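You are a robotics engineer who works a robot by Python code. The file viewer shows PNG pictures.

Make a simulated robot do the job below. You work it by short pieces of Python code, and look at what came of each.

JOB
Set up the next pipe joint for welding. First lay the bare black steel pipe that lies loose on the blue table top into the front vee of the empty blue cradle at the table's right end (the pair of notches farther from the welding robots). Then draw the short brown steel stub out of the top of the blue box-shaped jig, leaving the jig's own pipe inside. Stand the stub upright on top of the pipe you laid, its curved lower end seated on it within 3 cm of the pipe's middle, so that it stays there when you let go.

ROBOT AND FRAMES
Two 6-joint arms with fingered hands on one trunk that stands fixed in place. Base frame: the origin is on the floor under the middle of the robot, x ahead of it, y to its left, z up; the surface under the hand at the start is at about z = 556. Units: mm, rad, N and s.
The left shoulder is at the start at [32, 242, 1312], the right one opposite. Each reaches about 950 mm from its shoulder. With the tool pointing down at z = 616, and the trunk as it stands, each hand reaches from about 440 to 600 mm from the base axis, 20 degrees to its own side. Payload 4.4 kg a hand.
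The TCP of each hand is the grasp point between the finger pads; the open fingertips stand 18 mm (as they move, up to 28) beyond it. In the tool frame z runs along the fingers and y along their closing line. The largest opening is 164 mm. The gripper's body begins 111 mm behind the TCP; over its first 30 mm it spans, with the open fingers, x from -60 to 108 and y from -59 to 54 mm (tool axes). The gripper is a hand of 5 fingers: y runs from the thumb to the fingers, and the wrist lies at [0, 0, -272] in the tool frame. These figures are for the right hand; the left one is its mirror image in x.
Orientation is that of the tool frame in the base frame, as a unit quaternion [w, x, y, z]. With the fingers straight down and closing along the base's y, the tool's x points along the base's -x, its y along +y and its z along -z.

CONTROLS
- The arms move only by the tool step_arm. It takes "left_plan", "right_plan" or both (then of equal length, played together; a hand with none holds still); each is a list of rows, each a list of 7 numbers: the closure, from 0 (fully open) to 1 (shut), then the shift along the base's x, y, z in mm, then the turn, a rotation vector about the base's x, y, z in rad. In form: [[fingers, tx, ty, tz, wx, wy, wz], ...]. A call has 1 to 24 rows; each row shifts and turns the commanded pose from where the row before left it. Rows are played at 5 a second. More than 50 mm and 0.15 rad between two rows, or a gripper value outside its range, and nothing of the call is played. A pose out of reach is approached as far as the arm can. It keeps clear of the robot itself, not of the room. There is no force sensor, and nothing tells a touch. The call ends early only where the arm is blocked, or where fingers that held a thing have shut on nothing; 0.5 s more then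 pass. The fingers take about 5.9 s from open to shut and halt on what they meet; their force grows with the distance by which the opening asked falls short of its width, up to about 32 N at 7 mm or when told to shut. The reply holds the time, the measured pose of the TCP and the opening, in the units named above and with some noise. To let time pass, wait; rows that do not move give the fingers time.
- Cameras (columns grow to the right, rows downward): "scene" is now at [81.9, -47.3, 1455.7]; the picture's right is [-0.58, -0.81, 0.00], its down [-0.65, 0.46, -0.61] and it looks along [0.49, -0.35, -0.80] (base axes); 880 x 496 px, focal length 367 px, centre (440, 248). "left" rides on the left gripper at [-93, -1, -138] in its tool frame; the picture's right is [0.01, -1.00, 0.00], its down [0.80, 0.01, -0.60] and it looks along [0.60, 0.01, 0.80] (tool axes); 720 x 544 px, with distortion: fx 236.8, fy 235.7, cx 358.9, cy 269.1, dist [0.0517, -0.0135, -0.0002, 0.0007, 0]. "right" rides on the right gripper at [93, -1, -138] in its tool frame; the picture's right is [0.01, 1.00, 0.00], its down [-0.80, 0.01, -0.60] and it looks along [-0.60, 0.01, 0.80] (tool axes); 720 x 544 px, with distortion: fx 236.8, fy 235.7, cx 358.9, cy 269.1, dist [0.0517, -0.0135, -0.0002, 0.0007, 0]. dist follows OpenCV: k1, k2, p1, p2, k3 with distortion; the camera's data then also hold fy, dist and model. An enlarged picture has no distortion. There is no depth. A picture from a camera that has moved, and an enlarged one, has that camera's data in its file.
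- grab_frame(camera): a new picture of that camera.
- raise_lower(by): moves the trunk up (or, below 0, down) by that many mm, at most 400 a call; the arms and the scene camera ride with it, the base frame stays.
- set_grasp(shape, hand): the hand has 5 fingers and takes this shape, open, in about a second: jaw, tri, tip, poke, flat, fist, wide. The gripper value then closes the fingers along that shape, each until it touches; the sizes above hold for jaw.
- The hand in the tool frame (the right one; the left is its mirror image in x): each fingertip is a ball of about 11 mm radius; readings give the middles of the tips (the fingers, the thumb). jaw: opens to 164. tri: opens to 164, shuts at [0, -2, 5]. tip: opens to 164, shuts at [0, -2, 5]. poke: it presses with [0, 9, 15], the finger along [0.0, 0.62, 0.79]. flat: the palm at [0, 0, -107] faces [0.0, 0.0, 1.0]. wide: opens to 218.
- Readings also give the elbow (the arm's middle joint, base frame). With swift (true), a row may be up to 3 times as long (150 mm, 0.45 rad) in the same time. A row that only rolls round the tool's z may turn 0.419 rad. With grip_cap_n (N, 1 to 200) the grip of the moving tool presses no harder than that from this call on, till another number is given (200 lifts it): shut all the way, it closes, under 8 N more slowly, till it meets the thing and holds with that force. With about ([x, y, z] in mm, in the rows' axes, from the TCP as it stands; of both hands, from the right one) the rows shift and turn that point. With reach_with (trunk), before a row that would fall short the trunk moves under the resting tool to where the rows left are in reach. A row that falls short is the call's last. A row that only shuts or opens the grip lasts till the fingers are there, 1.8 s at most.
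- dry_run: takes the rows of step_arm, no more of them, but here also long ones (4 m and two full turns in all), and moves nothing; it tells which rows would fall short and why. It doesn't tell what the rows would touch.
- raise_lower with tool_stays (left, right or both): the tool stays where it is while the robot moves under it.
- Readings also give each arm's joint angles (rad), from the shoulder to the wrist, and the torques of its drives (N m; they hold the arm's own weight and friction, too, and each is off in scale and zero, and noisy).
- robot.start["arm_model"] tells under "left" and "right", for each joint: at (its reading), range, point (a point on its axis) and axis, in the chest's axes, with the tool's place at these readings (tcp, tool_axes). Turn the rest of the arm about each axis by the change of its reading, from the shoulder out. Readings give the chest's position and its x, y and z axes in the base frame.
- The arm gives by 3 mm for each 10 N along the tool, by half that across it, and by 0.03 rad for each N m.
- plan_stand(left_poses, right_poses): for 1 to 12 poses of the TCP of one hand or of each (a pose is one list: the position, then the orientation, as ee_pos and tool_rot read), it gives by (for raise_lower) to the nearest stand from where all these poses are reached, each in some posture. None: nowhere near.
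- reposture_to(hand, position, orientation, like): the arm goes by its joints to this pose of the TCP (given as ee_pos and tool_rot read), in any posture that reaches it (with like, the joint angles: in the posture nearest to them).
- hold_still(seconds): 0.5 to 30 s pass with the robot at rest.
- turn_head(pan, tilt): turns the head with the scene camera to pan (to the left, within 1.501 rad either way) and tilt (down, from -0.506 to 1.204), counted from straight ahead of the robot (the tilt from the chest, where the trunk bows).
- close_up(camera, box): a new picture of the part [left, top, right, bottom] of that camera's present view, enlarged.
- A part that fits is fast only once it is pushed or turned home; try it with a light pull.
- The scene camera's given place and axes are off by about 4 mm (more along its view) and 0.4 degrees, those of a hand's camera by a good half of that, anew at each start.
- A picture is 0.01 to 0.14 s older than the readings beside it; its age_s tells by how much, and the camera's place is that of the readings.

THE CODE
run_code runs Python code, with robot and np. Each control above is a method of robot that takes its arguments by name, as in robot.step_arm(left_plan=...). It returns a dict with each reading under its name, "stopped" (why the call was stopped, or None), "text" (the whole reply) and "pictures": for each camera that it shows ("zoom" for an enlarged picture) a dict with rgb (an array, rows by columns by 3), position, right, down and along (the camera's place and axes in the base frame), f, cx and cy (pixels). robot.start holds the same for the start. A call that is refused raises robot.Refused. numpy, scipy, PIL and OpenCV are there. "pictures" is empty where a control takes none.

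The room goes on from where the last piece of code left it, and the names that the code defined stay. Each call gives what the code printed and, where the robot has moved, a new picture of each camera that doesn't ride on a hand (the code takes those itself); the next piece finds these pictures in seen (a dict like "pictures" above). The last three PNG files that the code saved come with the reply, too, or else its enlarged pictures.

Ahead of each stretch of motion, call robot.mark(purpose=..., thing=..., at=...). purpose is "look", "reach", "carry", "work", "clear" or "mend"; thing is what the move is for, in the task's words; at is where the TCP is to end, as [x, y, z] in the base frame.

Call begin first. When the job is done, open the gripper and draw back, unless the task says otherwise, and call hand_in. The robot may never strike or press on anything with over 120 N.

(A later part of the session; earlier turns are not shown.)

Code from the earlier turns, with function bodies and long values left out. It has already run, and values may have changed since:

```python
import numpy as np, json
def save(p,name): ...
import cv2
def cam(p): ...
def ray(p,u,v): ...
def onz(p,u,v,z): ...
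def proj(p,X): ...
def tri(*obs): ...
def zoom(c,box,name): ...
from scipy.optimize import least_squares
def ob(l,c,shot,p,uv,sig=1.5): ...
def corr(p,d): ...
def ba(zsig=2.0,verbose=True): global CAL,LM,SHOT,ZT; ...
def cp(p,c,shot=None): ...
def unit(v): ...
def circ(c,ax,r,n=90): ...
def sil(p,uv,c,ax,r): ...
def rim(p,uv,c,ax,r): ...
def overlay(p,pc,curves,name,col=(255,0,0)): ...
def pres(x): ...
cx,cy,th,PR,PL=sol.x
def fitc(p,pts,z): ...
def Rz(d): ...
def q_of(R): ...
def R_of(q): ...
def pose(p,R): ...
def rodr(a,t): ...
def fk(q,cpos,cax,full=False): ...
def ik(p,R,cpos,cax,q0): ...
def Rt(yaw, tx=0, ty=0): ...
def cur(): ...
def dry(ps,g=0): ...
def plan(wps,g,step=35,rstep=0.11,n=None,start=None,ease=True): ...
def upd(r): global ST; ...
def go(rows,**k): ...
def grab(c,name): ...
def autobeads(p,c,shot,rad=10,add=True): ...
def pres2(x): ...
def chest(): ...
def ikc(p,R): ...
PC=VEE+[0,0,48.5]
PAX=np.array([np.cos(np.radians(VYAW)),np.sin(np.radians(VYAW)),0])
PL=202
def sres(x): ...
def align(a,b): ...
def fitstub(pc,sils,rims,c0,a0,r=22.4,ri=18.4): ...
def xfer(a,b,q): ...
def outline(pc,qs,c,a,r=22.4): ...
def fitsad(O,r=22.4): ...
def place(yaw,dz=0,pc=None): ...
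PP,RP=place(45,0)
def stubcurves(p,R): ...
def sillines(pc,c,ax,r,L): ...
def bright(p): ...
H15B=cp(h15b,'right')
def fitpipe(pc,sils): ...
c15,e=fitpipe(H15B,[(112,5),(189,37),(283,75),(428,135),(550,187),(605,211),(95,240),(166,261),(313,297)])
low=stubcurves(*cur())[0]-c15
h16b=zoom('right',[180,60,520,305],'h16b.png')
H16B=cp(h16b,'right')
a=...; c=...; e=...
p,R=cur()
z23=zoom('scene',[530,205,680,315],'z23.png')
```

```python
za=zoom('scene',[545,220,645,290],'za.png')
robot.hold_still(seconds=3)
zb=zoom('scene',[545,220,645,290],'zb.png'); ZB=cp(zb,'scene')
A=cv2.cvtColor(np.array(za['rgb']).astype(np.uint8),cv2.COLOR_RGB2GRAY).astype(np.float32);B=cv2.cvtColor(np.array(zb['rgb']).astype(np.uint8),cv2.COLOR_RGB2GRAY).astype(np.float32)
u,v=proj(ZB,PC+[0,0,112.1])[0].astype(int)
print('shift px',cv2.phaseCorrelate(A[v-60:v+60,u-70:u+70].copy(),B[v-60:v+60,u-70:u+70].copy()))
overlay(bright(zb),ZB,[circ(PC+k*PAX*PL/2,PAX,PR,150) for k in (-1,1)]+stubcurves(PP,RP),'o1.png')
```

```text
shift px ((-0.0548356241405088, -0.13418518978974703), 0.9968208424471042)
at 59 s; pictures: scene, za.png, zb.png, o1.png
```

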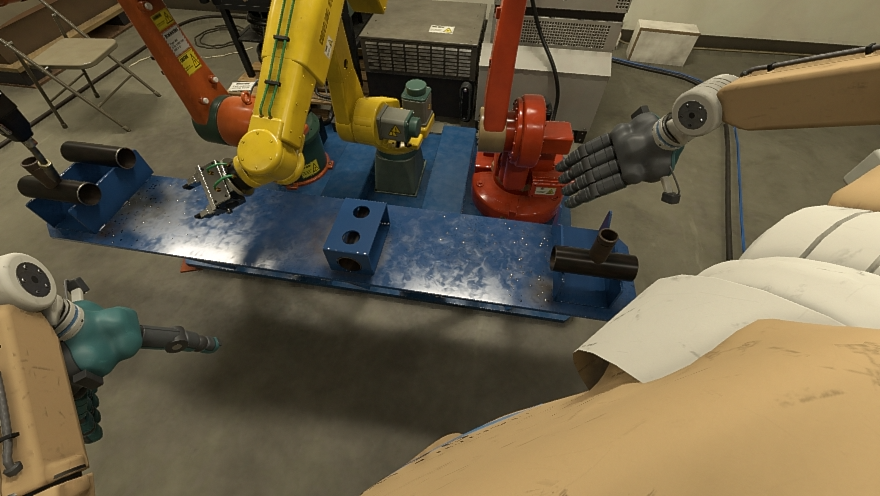

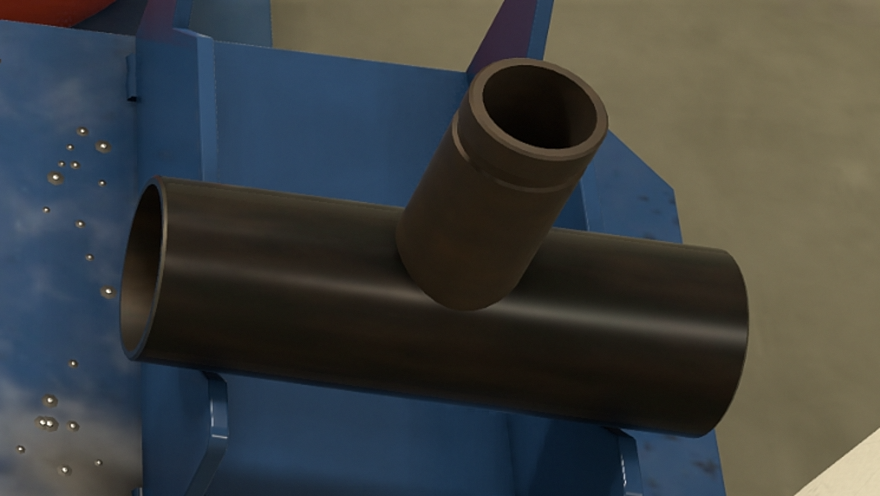

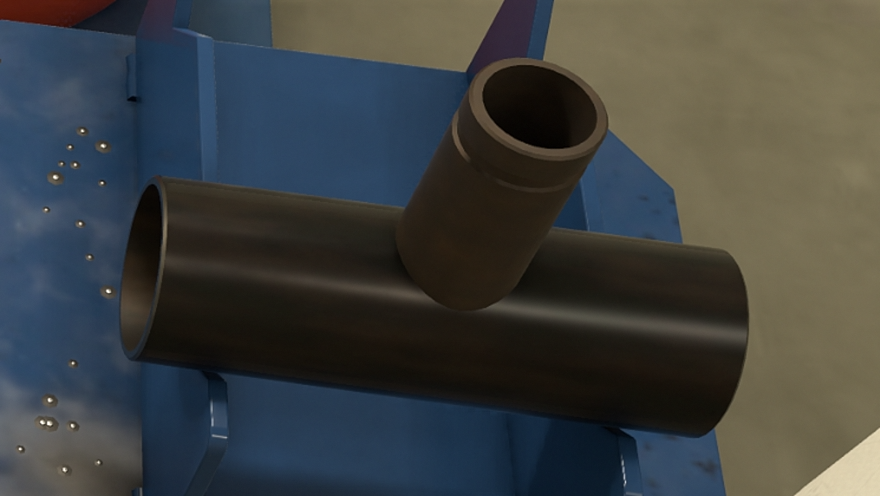

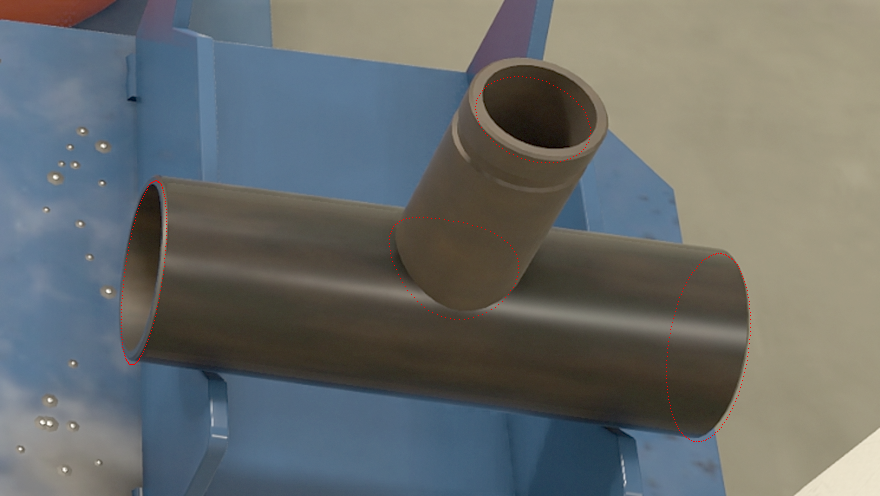

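Request:
hand_in()

```text
Handed in.
```

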